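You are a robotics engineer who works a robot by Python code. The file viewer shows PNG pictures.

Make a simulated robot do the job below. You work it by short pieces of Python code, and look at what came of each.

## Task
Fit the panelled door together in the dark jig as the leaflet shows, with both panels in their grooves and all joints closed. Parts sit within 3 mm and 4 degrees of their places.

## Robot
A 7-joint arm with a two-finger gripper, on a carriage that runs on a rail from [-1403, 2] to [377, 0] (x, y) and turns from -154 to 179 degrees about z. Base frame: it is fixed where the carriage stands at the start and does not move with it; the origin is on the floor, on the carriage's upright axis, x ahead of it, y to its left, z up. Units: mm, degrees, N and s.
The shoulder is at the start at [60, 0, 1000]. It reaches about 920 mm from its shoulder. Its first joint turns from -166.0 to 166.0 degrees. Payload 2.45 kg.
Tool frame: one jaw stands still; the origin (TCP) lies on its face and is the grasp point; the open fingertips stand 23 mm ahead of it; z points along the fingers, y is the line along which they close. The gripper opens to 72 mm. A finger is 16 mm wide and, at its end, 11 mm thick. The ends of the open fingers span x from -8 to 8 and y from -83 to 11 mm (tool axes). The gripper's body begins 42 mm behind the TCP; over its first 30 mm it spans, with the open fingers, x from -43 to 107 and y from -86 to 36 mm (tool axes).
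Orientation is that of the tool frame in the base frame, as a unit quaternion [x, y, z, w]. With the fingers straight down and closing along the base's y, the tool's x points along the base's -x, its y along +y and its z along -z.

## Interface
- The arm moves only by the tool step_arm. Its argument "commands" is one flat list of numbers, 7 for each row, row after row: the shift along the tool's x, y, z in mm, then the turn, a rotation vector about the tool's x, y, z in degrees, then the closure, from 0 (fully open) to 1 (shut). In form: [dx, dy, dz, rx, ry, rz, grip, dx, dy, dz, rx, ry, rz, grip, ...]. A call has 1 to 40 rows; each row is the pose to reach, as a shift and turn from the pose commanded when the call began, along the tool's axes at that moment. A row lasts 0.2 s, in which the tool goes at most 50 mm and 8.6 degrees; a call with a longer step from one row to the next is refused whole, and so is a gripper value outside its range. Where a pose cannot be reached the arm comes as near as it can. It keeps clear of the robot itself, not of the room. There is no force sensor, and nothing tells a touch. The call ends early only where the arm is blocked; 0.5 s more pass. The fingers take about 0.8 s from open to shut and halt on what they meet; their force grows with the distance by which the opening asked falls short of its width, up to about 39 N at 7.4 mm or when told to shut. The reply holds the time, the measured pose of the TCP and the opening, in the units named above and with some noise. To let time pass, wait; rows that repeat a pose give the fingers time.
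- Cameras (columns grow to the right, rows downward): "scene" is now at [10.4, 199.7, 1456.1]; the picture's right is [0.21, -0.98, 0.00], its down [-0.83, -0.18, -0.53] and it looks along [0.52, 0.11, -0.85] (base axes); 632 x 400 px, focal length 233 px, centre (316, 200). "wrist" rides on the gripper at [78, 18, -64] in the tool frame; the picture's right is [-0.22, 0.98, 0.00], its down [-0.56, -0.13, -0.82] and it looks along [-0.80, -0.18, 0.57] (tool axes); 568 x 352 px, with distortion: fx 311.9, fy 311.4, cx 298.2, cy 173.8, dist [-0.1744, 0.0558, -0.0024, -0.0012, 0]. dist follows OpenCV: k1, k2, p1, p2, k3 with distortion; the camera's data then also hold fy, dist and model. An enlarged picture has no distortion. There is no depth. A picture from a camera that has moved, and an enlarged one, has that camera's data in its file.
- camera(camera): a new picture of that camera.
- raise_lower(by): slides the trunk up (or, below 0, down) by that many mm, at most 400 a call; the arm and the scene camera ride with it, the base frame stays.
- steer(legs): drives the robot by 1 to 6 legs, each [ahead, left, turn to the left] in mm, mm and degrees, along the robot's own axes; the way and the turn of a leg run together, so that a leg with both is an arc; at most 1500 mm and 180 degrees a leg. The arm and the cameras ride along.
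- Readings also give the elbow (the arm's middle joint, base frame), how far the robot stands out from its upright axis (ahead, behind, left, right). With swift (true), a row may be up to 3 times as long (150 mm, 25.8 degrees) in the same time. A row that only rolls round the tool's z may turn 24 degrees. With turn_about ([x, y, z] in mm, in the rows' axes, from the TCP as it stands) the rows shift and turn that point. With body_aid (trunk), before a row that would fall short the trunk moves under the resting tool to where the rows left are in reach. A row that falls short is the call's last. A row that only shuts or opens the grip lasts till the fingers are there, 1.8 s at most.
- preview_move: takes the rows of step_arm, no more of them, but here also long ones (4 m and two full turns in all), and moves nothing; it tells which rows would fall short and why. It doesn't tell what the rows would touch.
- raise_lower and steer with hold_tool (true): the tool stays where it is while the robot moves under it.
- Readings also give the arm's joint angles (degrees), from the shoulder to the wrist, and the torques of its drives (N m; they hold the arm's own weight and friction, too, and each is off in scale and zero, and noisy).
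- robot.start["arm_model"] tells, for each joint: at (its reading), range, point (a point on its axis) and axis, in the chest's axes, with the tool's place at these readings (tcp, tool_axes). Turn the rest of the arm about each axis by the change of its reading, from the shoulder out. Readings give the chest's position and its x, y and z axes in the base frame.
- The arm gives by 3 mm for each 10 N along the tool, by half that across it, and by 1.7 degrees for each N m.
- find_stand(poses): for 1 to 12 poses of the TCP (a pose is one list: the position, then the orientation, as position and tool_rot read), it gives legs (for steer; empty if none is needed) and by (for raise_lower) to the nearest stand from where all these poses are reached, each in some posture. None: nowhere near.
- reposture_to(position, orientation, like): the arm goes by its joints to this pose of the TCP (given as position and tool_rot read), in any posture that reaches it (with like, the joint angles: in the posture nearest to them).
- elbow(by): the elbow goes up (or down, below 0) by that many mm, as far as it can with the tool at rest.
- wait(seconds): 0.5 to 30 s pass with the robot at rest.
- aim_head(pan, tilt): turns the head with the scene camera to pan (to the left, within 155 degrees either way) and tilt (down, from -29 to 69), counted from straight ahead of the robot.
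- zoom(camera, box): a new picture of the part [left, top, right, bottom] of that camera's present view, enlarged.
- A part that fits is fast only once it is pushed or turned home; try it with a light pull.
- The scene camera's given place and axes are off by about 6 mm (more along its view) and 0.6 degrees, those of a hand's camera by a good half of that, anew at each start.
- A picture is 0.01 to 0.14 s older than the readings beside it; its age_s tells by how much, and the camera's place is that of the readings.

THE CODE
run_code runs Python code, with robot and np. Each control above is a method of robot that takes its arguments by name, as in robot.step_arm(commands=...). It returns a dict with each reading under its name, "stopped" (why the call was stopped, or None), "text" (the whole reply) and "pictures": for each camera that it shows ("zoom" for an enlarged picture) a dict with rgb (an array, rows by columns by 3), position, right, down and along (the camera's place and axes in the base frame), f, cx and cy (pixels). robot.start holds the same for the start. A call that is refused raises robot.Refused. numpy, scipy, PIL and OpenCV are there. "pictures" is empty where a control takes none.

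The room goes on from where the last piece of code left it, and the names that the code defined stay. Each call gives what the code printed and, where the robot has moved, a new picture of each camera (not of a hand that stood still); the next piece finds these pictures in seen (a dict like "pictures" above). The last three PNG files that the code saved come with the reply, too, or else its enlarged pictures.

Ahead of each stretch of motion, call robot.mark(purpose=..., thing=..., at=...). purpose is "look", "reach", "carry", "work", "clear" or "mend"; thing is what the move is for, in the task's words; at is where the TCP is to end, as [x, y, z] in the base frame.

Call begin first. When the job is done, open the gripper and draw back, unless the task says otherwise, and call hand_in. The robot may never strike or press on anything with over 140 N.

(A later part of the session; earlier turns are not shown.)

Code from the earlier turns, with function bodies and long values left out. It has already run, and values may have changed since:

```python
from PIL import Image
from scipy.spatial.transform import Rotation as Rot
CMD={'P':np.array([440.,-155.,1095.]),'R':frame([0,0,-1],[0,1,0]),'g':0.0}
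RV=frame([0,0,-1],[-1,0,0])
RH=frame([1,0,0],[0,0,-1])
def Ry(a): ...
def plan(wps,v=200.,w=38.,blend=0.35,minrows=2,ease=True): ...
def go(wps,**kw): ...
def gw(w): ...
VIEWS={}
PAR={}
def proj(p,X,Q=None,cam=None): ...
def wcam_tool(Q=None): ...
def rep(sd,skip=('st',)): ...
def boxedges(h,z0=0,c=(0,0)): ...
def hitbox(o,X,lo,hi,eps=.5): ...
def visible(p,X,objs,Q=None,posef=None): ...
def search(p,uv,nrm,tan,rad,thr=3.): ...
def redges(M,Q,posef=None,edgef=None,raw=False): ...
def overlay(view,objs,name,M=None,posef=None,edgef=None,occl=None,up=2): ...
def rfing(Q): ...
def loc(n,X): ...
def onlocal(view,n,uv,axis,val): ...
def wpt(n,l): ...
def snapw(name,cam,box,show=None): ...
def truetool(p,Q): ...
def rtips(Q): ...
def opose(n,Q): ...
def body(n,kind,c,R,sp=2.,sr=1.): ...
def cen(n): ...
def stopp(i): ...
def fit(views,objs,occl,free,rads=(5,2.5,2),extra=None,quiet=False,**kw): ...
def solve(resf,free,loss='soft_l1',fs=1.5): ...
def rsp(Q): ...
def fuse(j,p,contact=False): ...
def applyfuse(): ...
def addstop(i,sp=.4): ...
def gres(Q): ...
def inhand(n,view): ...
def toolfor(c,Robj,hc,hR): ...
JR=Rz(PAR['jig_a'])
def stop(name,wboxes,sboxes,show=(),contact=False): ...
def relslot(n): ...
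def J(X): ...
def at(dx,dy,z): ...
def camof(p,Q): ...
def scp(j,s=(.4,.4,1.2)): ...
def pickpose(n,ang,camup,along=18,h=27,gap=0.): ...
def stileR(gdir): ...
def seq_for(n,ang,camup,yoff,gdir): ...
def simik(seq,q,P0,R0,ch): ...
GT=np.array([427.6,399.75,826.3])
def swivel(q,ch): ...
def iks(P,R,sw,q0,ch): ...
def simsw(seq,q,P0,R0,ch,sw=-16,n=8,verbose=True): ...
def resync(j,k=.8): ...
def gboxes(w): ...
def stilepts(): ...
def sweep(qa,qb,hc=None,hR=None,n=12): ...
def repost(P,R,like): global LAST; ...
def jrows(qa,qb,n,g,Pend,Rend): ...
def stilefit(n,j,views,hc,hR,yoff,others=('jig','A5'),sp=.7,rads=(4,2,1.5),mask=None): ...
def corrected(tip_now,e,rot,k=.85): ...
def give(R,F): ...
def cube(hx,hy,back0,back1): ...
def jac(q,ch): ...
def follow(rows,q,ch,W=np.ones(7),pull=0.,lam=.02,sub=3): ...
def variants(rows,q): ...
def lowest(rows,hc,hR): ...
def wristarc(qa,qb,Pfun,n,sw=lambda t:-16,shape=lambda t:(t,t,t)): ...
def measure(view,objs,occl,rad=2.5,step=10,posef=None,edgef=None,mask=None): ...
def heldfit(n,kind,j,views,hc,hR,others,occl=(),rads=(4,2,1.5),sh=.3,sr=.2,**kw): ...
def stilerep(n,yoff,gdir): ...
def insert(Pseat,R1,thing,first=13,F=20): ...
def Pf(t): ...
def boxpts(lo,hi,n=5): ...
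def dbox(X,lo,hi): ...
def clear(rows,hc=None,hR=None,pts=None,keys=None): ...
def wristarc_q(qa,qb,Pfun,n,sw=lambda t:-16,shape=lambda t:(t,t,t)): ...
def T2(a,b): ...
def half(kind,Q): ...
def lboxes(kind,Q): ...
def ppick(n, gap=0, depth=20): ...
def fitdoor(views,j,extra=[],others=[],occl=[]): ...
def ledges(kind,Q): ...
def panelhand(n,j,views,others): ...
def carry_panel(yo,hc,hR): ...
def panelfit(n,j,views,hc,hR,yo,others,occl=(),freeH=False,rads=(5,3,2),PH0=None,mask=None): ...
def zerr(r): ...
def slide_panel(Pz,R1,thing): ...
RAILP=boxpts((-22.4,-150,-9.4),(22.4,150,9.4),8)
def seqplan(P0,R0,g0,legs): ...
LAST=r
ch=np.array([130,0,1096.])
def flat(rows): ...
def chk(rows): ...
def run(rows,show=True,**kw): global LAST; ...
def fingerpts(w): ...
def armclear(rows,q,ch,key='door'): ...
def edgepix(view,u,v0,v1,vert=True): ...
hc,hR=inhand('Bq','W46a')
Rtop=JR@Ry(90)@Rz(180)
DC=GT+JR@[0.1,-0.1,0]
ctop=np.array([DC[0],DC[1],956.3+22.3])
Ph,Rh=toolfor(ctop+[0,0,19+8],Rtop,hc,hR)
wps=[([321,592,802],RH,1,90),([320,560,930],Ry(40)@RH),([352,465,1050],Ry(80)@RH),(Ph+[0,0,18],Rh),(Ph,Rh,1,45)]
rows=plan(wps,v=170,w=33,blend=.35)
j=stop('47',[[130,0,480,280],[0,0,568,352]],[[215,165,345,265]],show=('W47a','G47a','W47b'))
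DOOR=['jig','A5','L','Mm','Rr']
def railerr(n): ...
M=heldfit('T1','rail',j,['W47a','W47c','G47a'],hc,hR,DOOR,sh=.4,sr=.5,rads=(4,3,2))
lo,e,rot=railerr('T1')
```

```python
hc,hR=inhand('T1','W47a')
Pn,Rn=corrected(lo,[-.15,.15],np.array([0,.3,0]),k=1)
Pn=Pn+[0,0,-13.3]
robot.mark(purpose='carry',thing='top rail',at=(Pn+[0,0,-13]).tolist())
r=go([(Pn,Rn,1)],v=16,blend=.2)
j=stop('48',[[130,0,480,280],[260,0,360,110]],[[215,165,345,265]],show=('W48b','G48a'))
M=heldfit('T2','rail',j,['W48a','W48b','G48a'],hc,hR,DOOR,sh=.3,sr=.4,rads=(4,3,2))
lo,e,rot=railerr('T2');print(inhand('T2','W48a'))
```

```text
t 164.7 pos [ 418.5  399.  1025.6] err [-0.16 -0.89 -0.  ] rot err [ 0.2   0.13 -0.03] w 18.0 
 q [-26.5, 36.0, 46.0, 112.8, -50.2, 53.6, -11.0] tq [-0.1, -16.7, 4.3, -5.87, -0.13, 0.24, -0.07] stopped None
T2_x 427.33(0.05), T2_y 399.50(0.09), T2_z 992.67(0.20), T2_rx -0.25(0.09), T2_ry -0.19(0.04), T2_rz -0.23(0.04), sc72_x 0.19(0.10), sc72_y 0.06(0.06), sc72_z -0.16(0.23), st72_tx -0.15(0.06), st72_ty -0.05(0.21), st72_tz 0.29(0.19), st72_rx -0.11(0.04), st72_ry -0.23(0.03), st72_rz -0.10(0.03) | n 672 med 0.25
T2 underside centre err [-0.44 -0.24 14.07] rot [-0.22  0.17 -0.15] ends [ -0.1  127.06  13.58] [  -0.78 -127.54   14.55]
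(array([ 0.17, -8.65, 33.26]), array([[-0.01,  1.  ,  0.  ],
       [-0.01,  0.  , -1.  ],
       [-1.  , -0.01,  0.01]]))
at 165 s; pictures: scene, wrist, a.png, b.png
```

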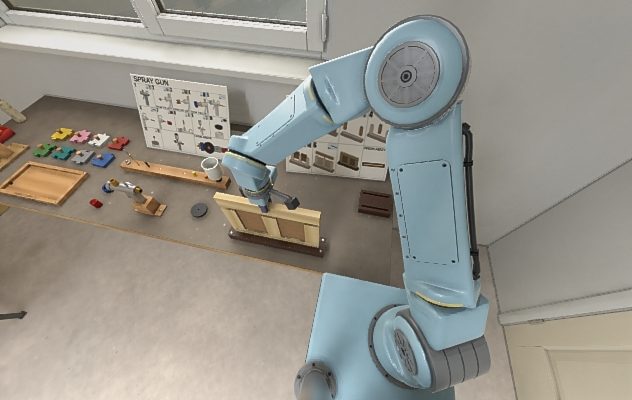

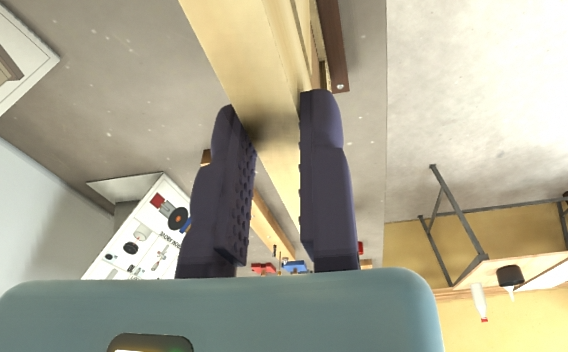

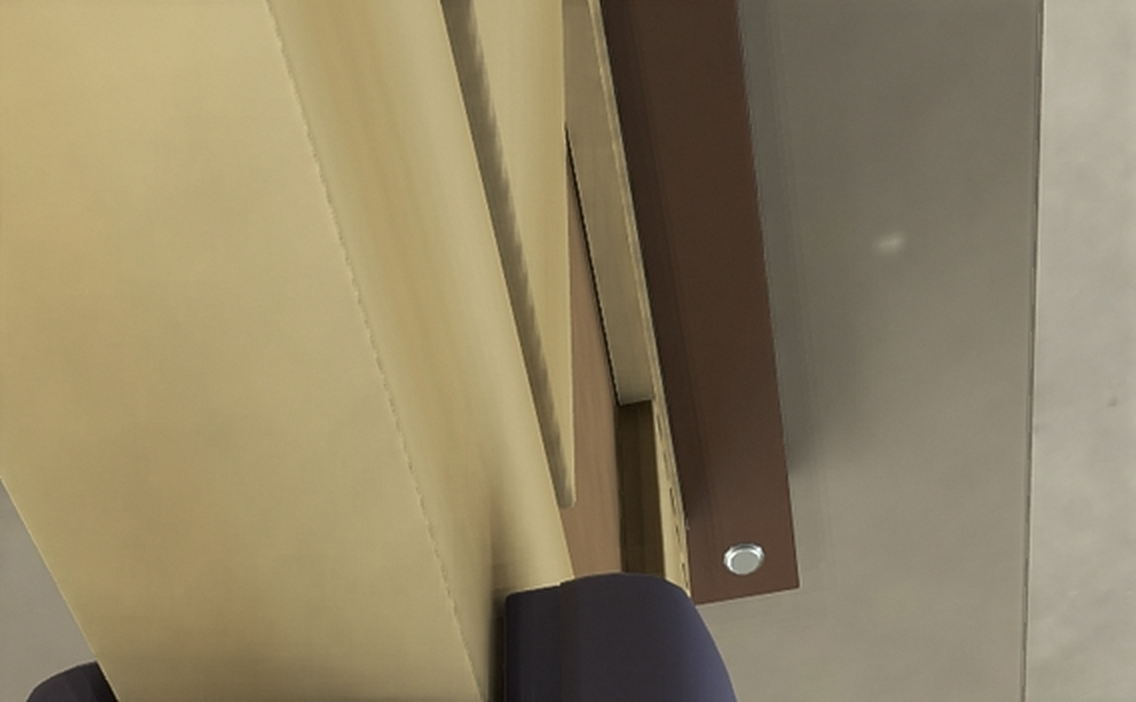

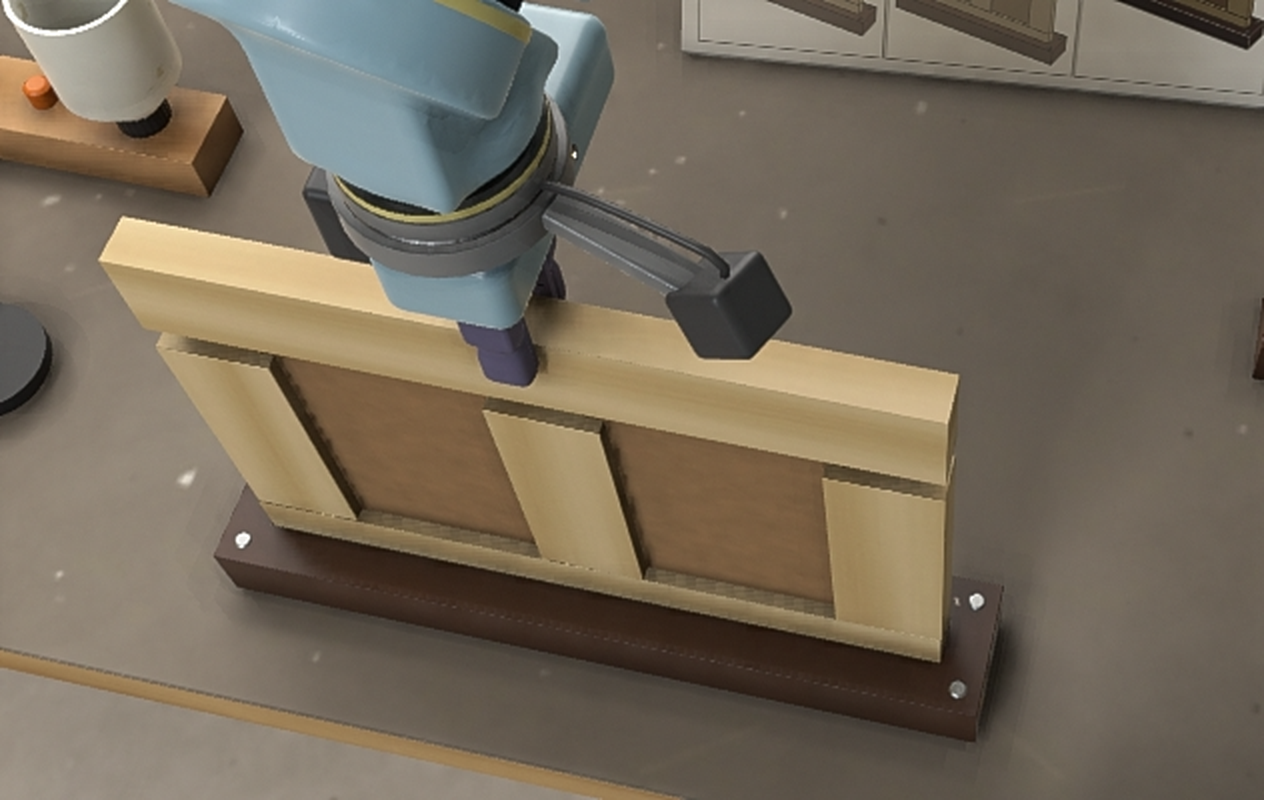

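```python
Pn,Rn=corrected(lo,[-.25,-.25],np.array([-.1,0,-.08]),k=1)
Pn=Pn+[0,0,-11.5]
r=go([(Pn,Rn,1)],v=14,blend=.2)
j=stop('49',[[130,0,480,280],[260,0,360,110]],[[215,165,345,265]],show=('W49b','G49a'))
M=heldfit('T3','rail',j,['W49a','W49b','G49a'],hc,hR,DOOR,sh=.3,sr=.4,rads=(4,3,2))
lo,e,rot=railerr('T3');print(inhand('T3','W49a'))
```

```text
t 166.4 pos [ 419.6  398.9 1013.5] err [ 0.69 -1.13 -0.6 ] rot err [ 0.1   0.14 -0.11] w 18.0 
 q [-27.2, 37.0, 45.0, 113.3, -51.0, 52.0, -9.6] tq [-0.4, -17.04, 4.29, -5.41, -0.19, 0.15, -0.02] stopped None
T3_x 427.58(0.05), T3_y 399.89(0.09), T3_z 981.35(0.20), T3_rx -0.26(0.09), T3_ry -0.04(0.04), T3_rz -0.21(0.04), sc73_x 0.27(0.10), sc73_y 0.14(0.07), sc73_z -0.19(0.24), st73_tx -0.23(0.06), st73_ty 0.56(0.22), st73_tz 0.52(0.20), st73_rx -0.18(0.04), st73_ry -0.10(0.03), st73_rz -0.07(0.03) | n 636 med 0.29
T3 underside centre err [-0.23  0.18  2.75] rot [-0.17  0.29 -0.1 ] ends [ -0.   127.48   2.37] [  -0.46 -127.12    3.12]
(array([ 0.43, -8.66, 33.3 ]), array([[-0.01,  1.  ,  0.  ],
       [-0.01,  0.  , -1.  ],
       [-1.  , -0.01,  0.01]]))
at 166 s; pictures: scene, wrist, a.png, b.png
```

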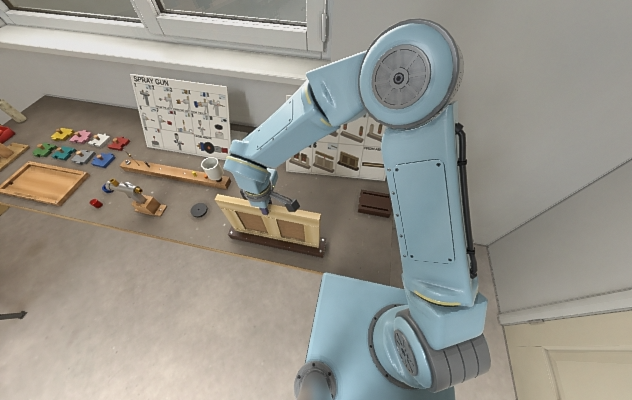

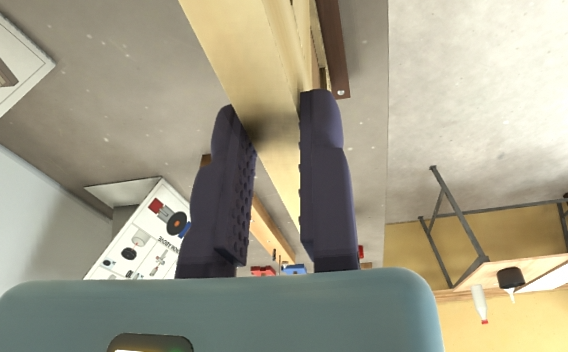

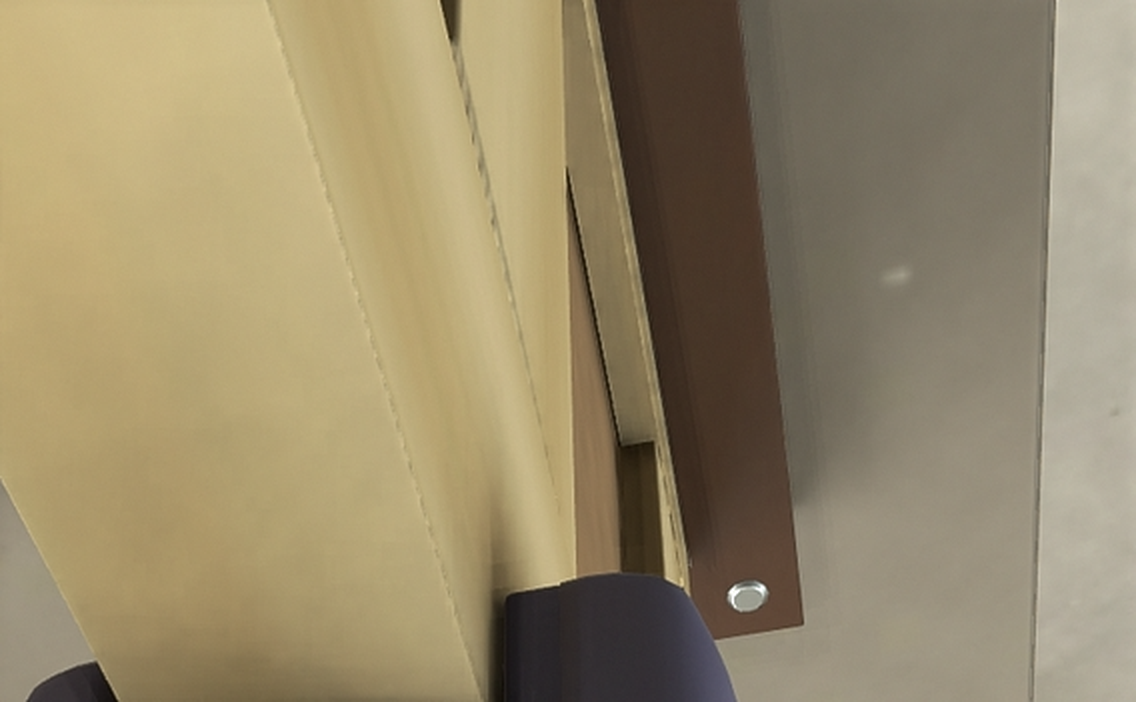

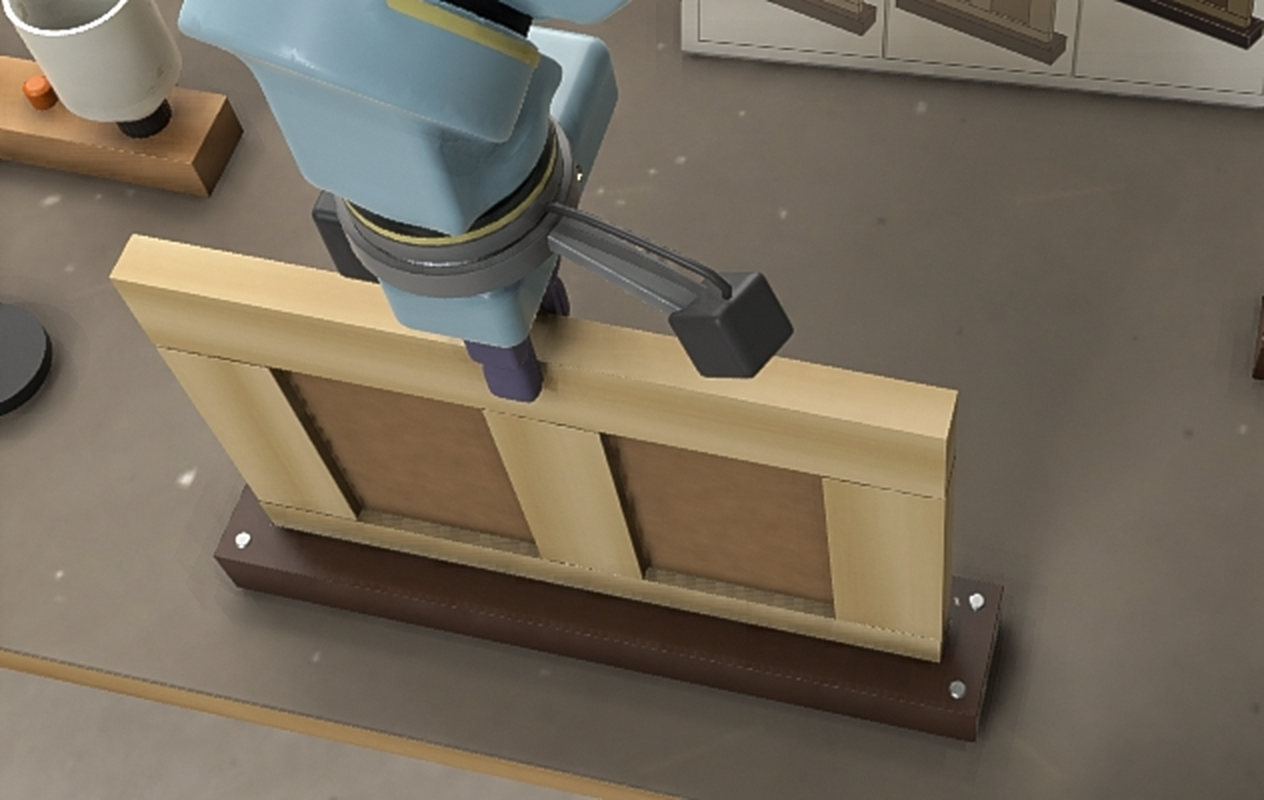

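```python
Pfree=CMD['P'].copy()
Pn=Pfree+[0,0,-2.5-6]
robot.mark(purpose='work',thing='top rail',at=(Pfree+[0,0,-2.5]).tolist())
r=go([(Pn,CMD['R'],1)],v=12,blend=.15)
j=stop('50',[[130,0,480,280],[260,0,360,110]],[[215,165,345,265]],show=('W50b','G50a'),contact=True)
M=heldfit('T4','rail',j,['W50a','W50b','G50a'],hc,hR,DOOR,sh=.6,sr=.4,rads=(4,3,2))
lo,e,rot=railerr('T4');print(inhand('T4','W50a'))
```

```text
t 167.8 pos [ 418.3  398.6 1012.8] err [-0.61 -1.43  7.2 ] rot err [-0.06 -0.19 -0.12] w 18.0 
 q [-27.8, 37.2, 44.5, 113.2, -51.3, 51.9, -9.1] tq [0.05, -10.35, 2.13, -2.79, -0.09, -0.13, -0.14] stopped None
T4_x 427.21(0.05), T4_y 399.74(0.09), T4_z 980.71(0.23), T4_rx -0.27(0.10), T4_ry -0.11(0.05), T4_rz -0.23(0.05), sc74_x -0.02(0.10), sc74_y -0.14(0.07), sc74_z 0.40(0.24), st74_tx -0.60(0.06), st74_ty 0.94(0.27), st74_tz 1.15(0.23), st74_rx -0.20(0.04), st74_ry -0.23(0.03), st74_rz -0.10(0.03) | n 655 med 0.33
T4 underside centre err [-0.48 -0.03  2.11] rot [-0.32 -0.05 -0.18] ends [ -0.08 127.27   1.41] [  -0.87 -127.33    2.82]
(array([ 0.39, -8.6 , 33.19]), array([[-0.01,  1.  ,  0.  ],
       [-0.01,  0.  , -1.  ],
       [-1.  , -0.01,  0.01]]))
at 168 s; pictures: scene, wrist, a.png, b.png
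```

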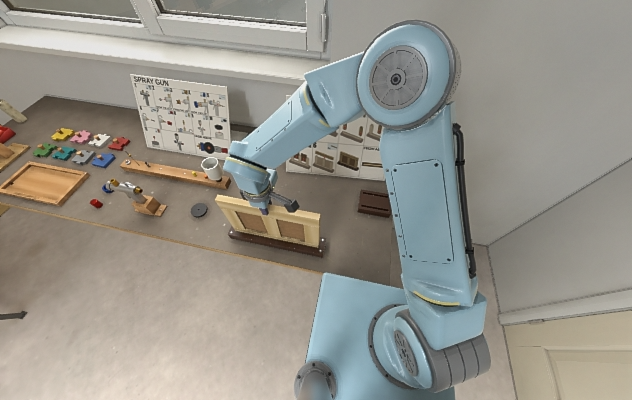

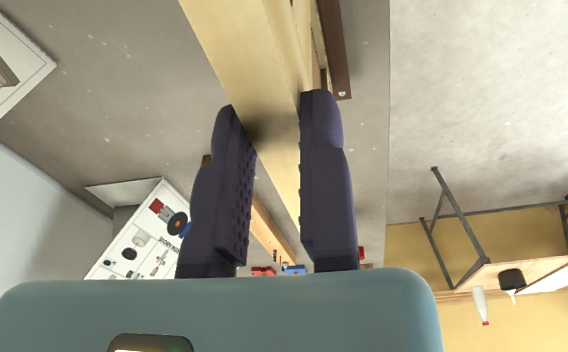

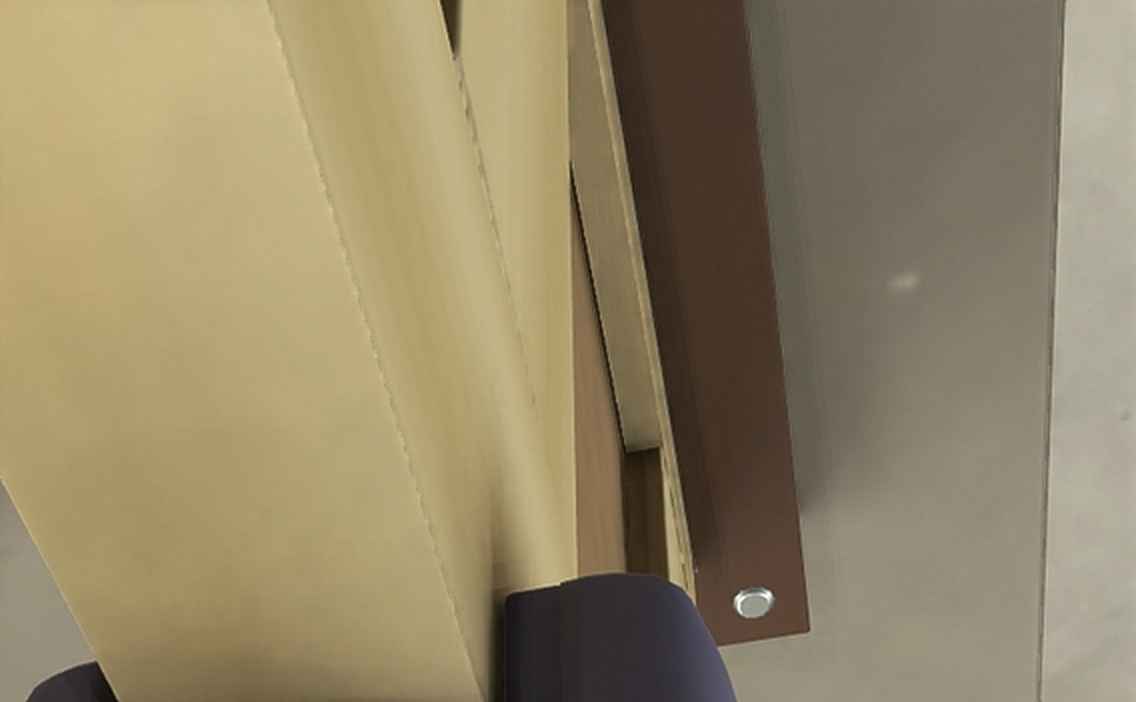

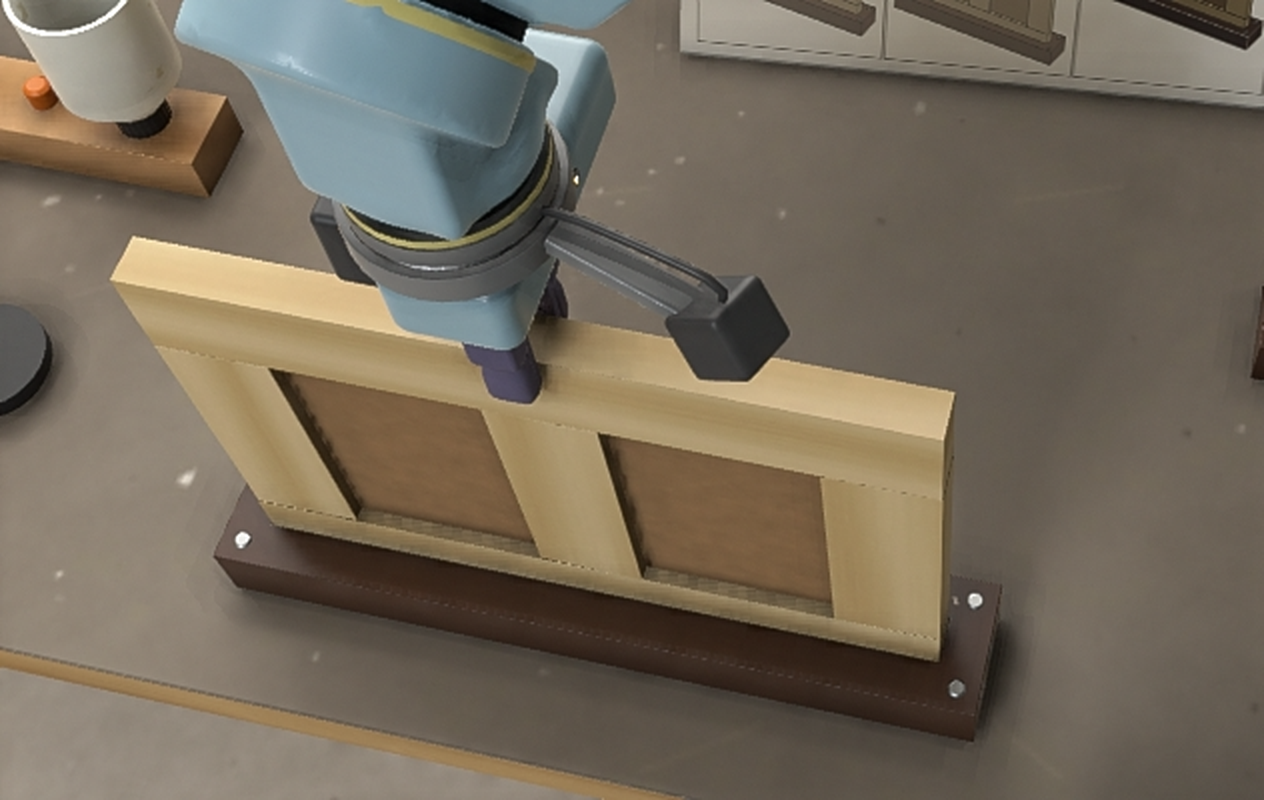

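```python
def rect(view,y0,y1,z0,z1,x=None,s=8):
    p=VIEWS[view];cam=camof(p,PAR)
    ys=np.arange(y0,y1,-1/s);zs=np.arange(z1,z0,-1/s);Y,Z=np.meshgrid(ys,zs)
    X=GT+np.c_[np.full(Y.size,-9.35),Y.ravel(),Z.ravel()]@JR.T
    uv=proj(p,X,cam=cam).reshape(*Y.shape,2).astype(np.float32)-.5
    import cv2
    return cv2.remap(p['rgb'],uv[...,0],uv[...,1],cv2.INTER_CUBIC)
ims=[]
for v in ('G48a','G49a','G50a'):
    ims.append(np.concatenate([rect(v,yo+26,yo-26,118,150) for yo in (127.3,0,-127.3)],1))
Image.fromarray(np.concatenate(ims,0)).save('a.png')
for v,im in zip(('G48a','G49a','G50a'),ims):
    for k in range(3):
        pr=im[:,k*416+120:k*416+300].astype(float).mean((1,2));zs=np.arange(150,118,-1/8)
        base=np.median(np.r_[pr[:20],pr[-40:]]);d=np.clip(base-pr,0,None)
        print(v,k,'darkest at z %.1f depth %.0f'%(zs[pr.argmin()],base-pr.min()))
```

```text
G48a 0 darkest at z 131.8 depth 61
G48a 1 darkest at z 141.2 depth 80
G48a 2 darkest at z 141.0 depth 80
G49a 0 darkest at z 131.5 depth 43
G49a 1 darkest at z 150.0 depth 41
G49a 2 darkest at z 131.4 depth 27
G50a 0 darkest at z 132.2 depth 5
G50a 1 darkest at z 150.0 depth 44
G50a 2 darkest at z 150.0 depth 6
at 168 s; pictures: a.png
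```

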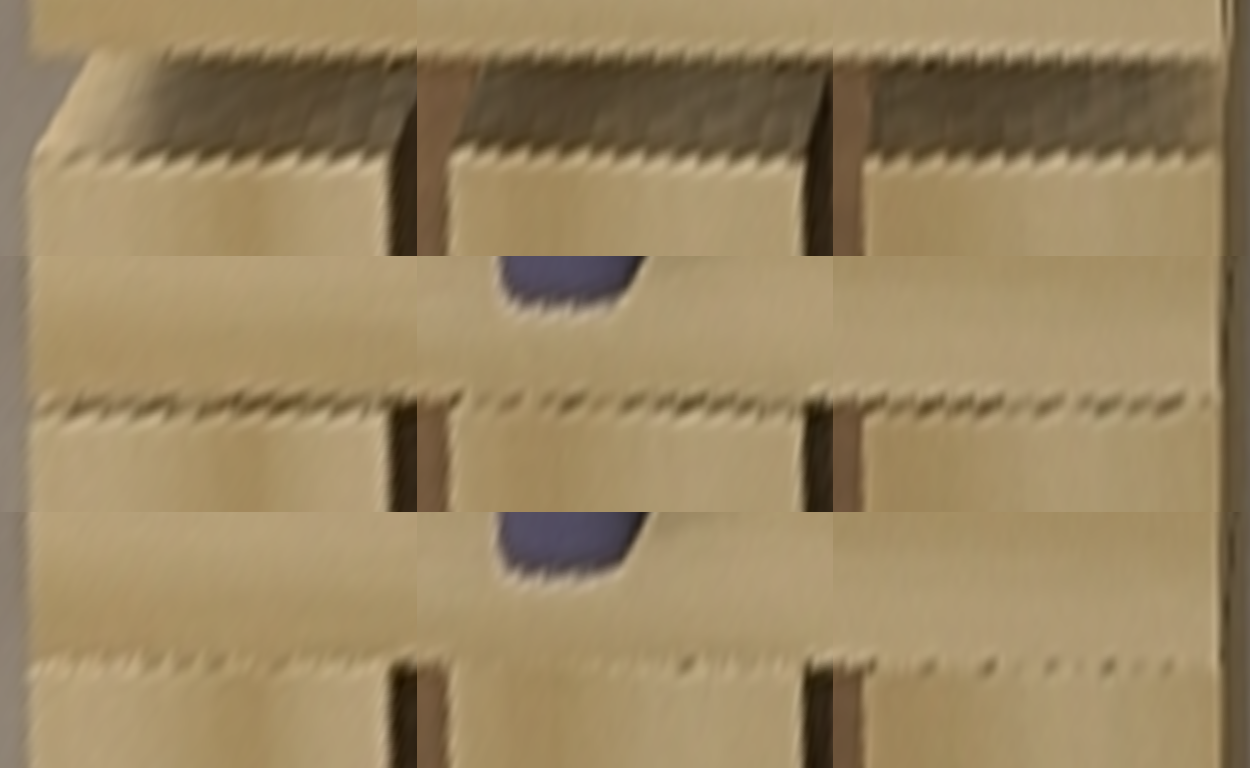

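```python
Pr=Pfree+[0,0,-2.6];Rr0=CMD['R'].copy()
Pend=np.array([320,350,1065.])
saved=dict(CMD);CMD.update(P=Pr,g=gw(34))
rows2=plan([(Pr+[-4,0,0],Rr0,gw(34),15),(Pr+[-6,0,36],Rr0,gw(40),70),(Pend,RV,0)],v=150,blend=.2)
CMD.update(saved)
rows1=[(CMD['P']+(Pr-CMD['P'])*.5,Rr0,1),(Pr,Rr0,1),(Pr,Rr0,gw(34))]
print(chk(rows1+rows2));print(follow(rows1+rows2,np.array(LAST['joint angles']),ch))
top=((418.2,250,770),(437,550,1002.5))
for P,R,g in rows2:
    w=72*(1-g);X=P+fingerpts(w)@R.T;print(P.round(1),round(w),'door %.1f'%dbox(X,*top))
```

```text
every row is in reach
end [-25.  23.  55. 127. -41.  50.  -4.] sw -20 err 0.0 margin 20(j4) maxstep 4
[ 418.2  400.  1011.5] 34 door 0.0
[ 416.4  400.  1012.7] 34 door 1.7
[ 414.7  400.  1019.6] 35 door 3.4
[ 413.8  400.  1031.9] 37 door 7.6
[ 408.4  397.5 1043.4] 41 door 20.3
[ 392.2  388.9 1051.1] 47 door 25.9
[ 368.   375.8 1056. ] 55 door 30.6
[ 343.5  362.6 1060.6] 64 door 35.2
[ 326.2  353.3 1063.8] 70 door 39.9
[ 320.  350. 1065.] 72 door 42.3
at 168 s; pictures: scene, wrist
```

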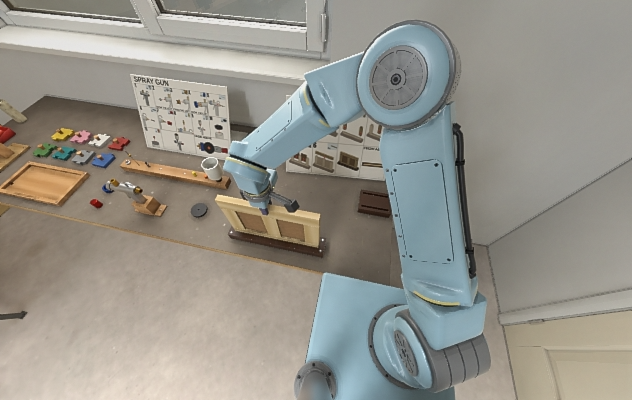

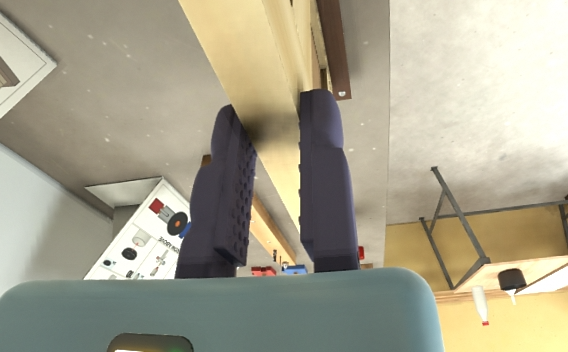

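```python
Pend=np.array([402,400,1105.])
saved=dict(CMD);CMD.update(P=Pr,g=gw(34))
rows2=plan([(Pr+[-4,0,0],Rr0,gw(34),15),(Pr+[-6,0,30],Rr0,gw(42),70),(Pend,Rr0,0)],v=120,blend=.2)
CMD.update(saved)
print(chk(rows1+rows2))
for P,R,g in rows2:
    w=72*(1-g);X=P+fingerpts(w)@R.T;print(P.round(1),round(w),'door %.1f'%dbox(X,*top))
robot.mark(purpose='clear',thing='top rail',at=Pend.tolist())
r=run(rows1)
assert r['width']>30
r=run(rows2)
j=stop('51',[[130,0,480,280]],[[210,175,340,265]],show=('W51a','G51a'))
```

```text
every row is in reach
[ 418.3  400.  1011.5] 34 door 0.0
[ 416.6  400.  1012.4] 34 door 1.5
[ 414.8  400.  1018.4] 36 door 3.3
[ 413.7  400.  1029.7] 39 door 6.1
[ 411.9  400.  1045.1] 44 door 20.5
[ 409.   400.  1064.3] 53 door 39.8
[ 405.4  400.  1085.4] 63 door 61.2
[ 402.9  400.  1099.8] 70 door 75.8
[ 402.  400. 1105.] 72 door 81.1
t 168.7 pos [ 419.7  399.2 1012.1] err [ 0.79 -0.83  0.6 ] rot err [ 0.42 -0.03 -0.11] w 34.1 
 q [-27.4, 37.1, 44.7, 113.6, -51.1, 51.1, -8.8] tq [0.6, -17.48, 4.41, -5.11, -0.01, 0.14, -0.1] stopped None
t 170.8 pos [ 401.7  398.2 1104.1] err [-0.3 -1.8 -0.9] rot err [ 0.1  -0.03 -0.28] w 71.9 
 q [-23.7, 28.0, 51.2, 109.3, -44.1, 64.2, -19.9] tq [-0.05, -15.01, 4.28, -6.9, -0.01, 0.28, -0.13] stopped None
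at 171 s; pictures: scene, wrist, a.png, b.png
```

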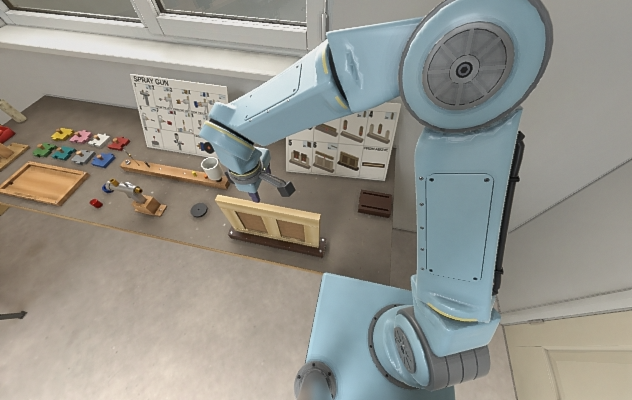

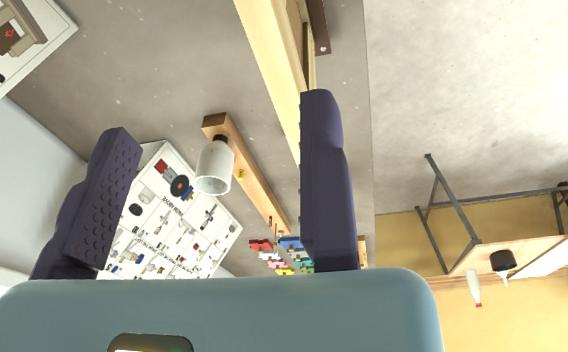

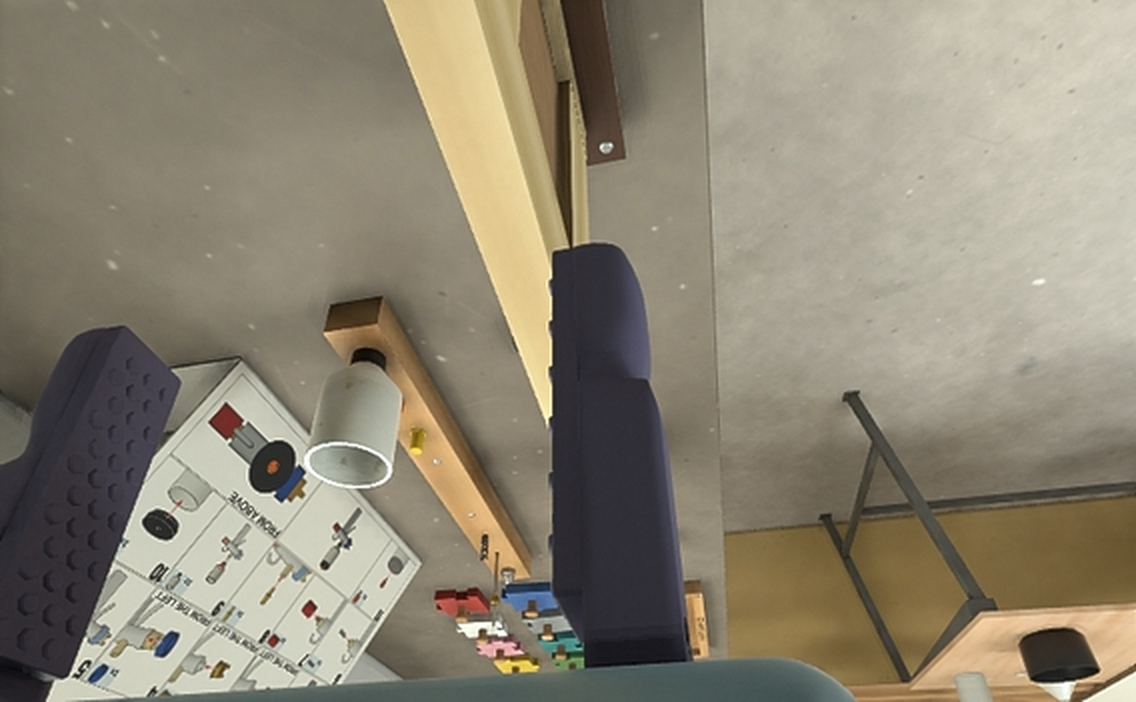

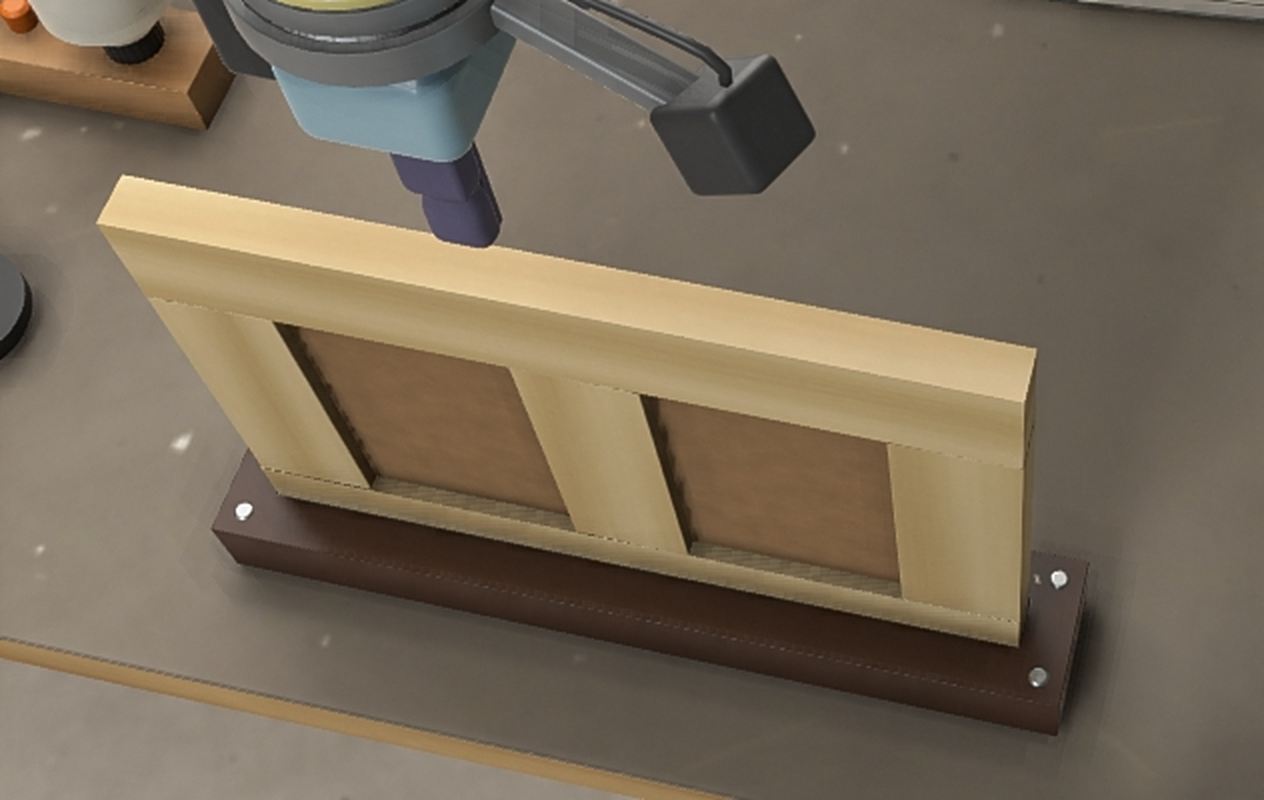

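```python
snapw('W51c','wrist',[250,0,350,100],None);applyfuse()
fr=body('T5','rail',ctop,Rtop,2,1)
M=fit(['W51a','W51c','G51a'],['T5']+DOOR,['T5']+DOOR,fr+scp(j)+stopp(j),rads=(4,3,2))
railerr('T5')
Image.fromarray(rect('G51a',175,-175,-30,185,s=3.6)).save('a.png')
Image.fromarray(robot.start['pictures']['scene']['rgb']).resize((1264,800),Image.LANCZOS).save('b.png')
z=robot.zoom(camera='scene',box=[0,60,400,290]);a=z['pictures']['zoom']['rgb']
Image.fromarray(a).resize((a.shape[1]*2,a.shape[0]*2),Image.LANCZOS).save('c.png')
```

```text
T5_x 427.35(0.12), T5_y 399.81(0.09), T5_z 979.88(0.29), T5_rx -0.28(0.11), T5_ry 0.08(0.07), T5_rz -0.24(0.06), sc76_x 0.33(0.09), sc76_y -0.05(0.06), sc76_z -0.18(0.22), st76_tx 0.57(0.14), st76_ty 0.13(0.31), st76_tz -0.03(0.26), st76_rx 0.05(0.04), st76_ry 0.13(0.03), st76_rz -0.30(0.04) | n 711 med 0.25
T5 underside centre err [-0.38  0.05  1.28] rot [-0.28  0.08 -0.24] ends [  0.15 127.35   0.66] [  -0.92 -127.25    1.89]
at 171 s; pictures: a.png, b.png, c.png
```

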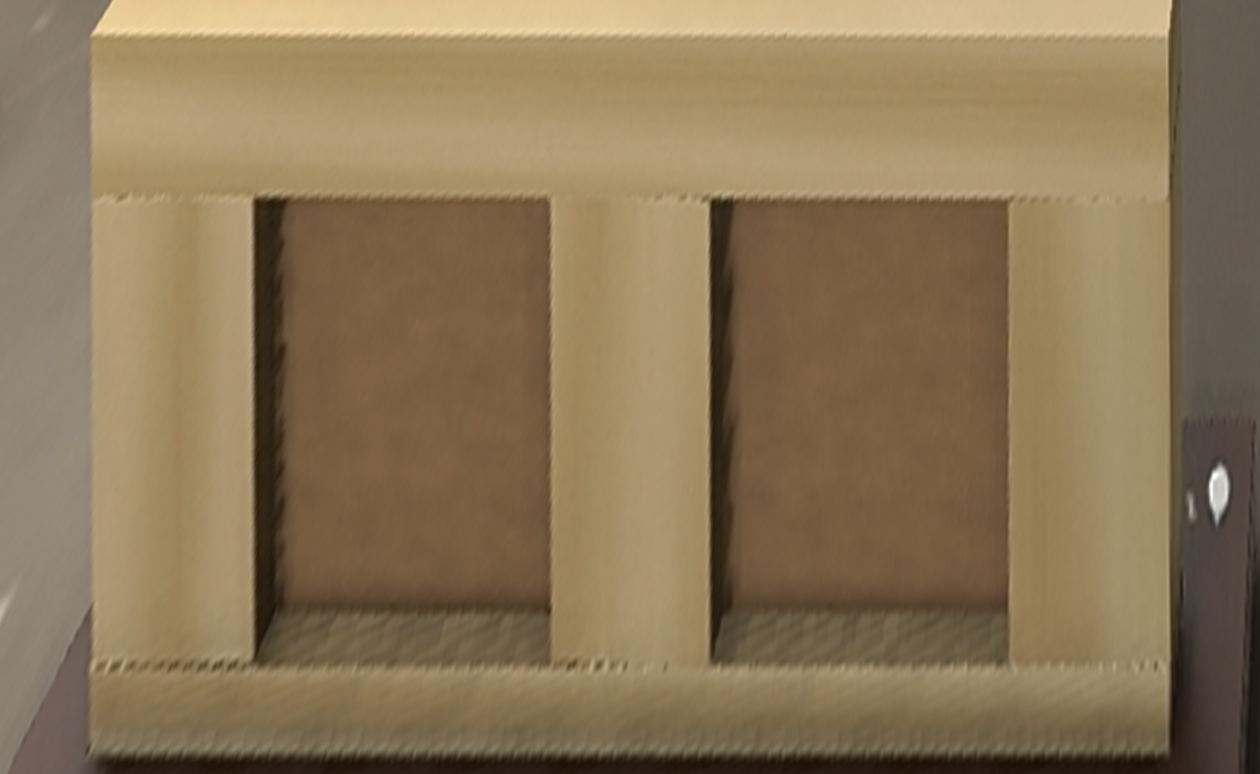

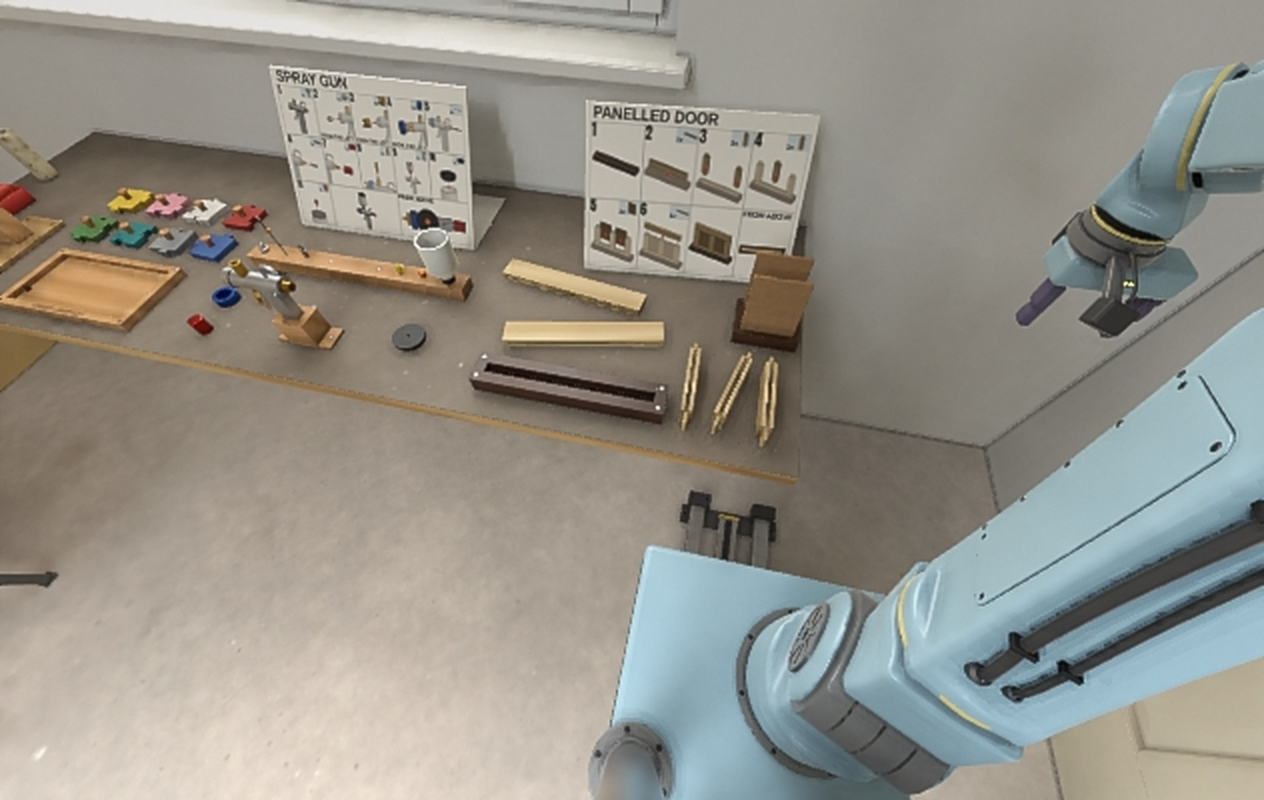

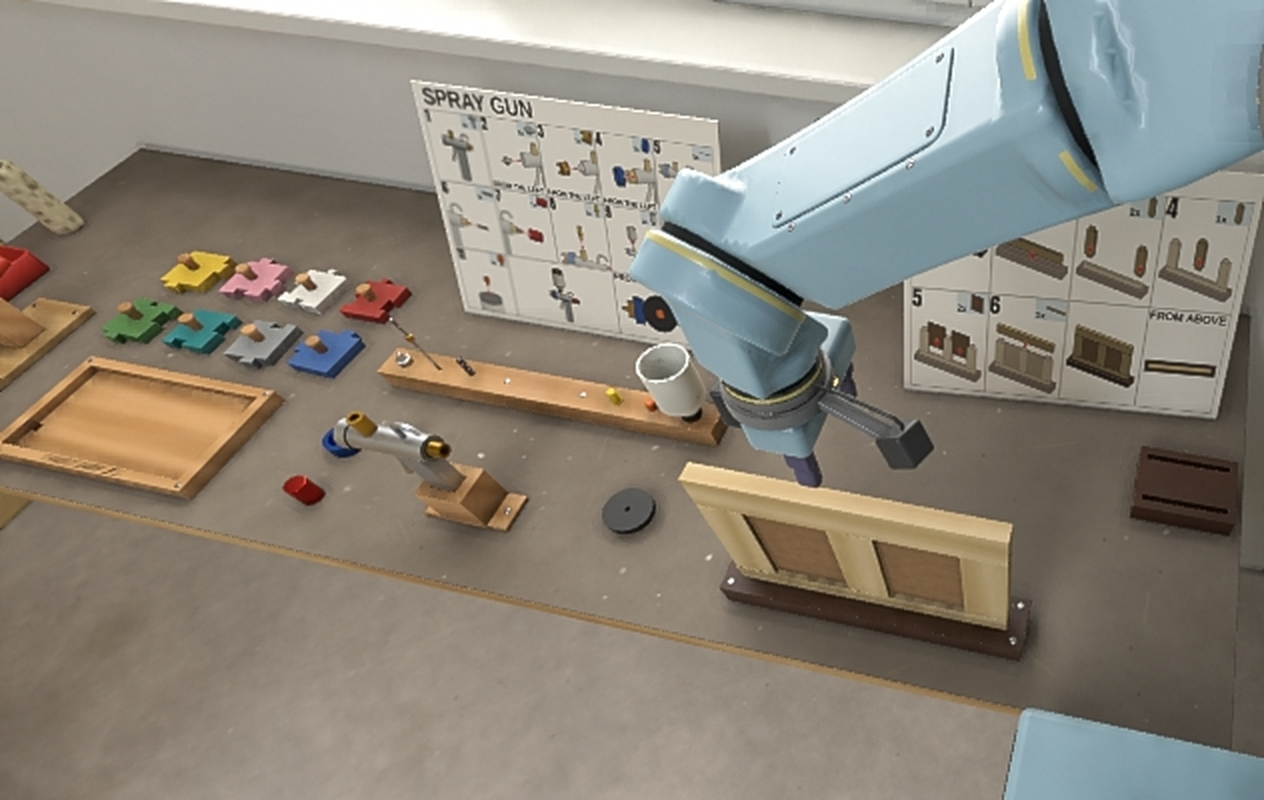

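Request:
hand_in()

```text
Handed in.
```

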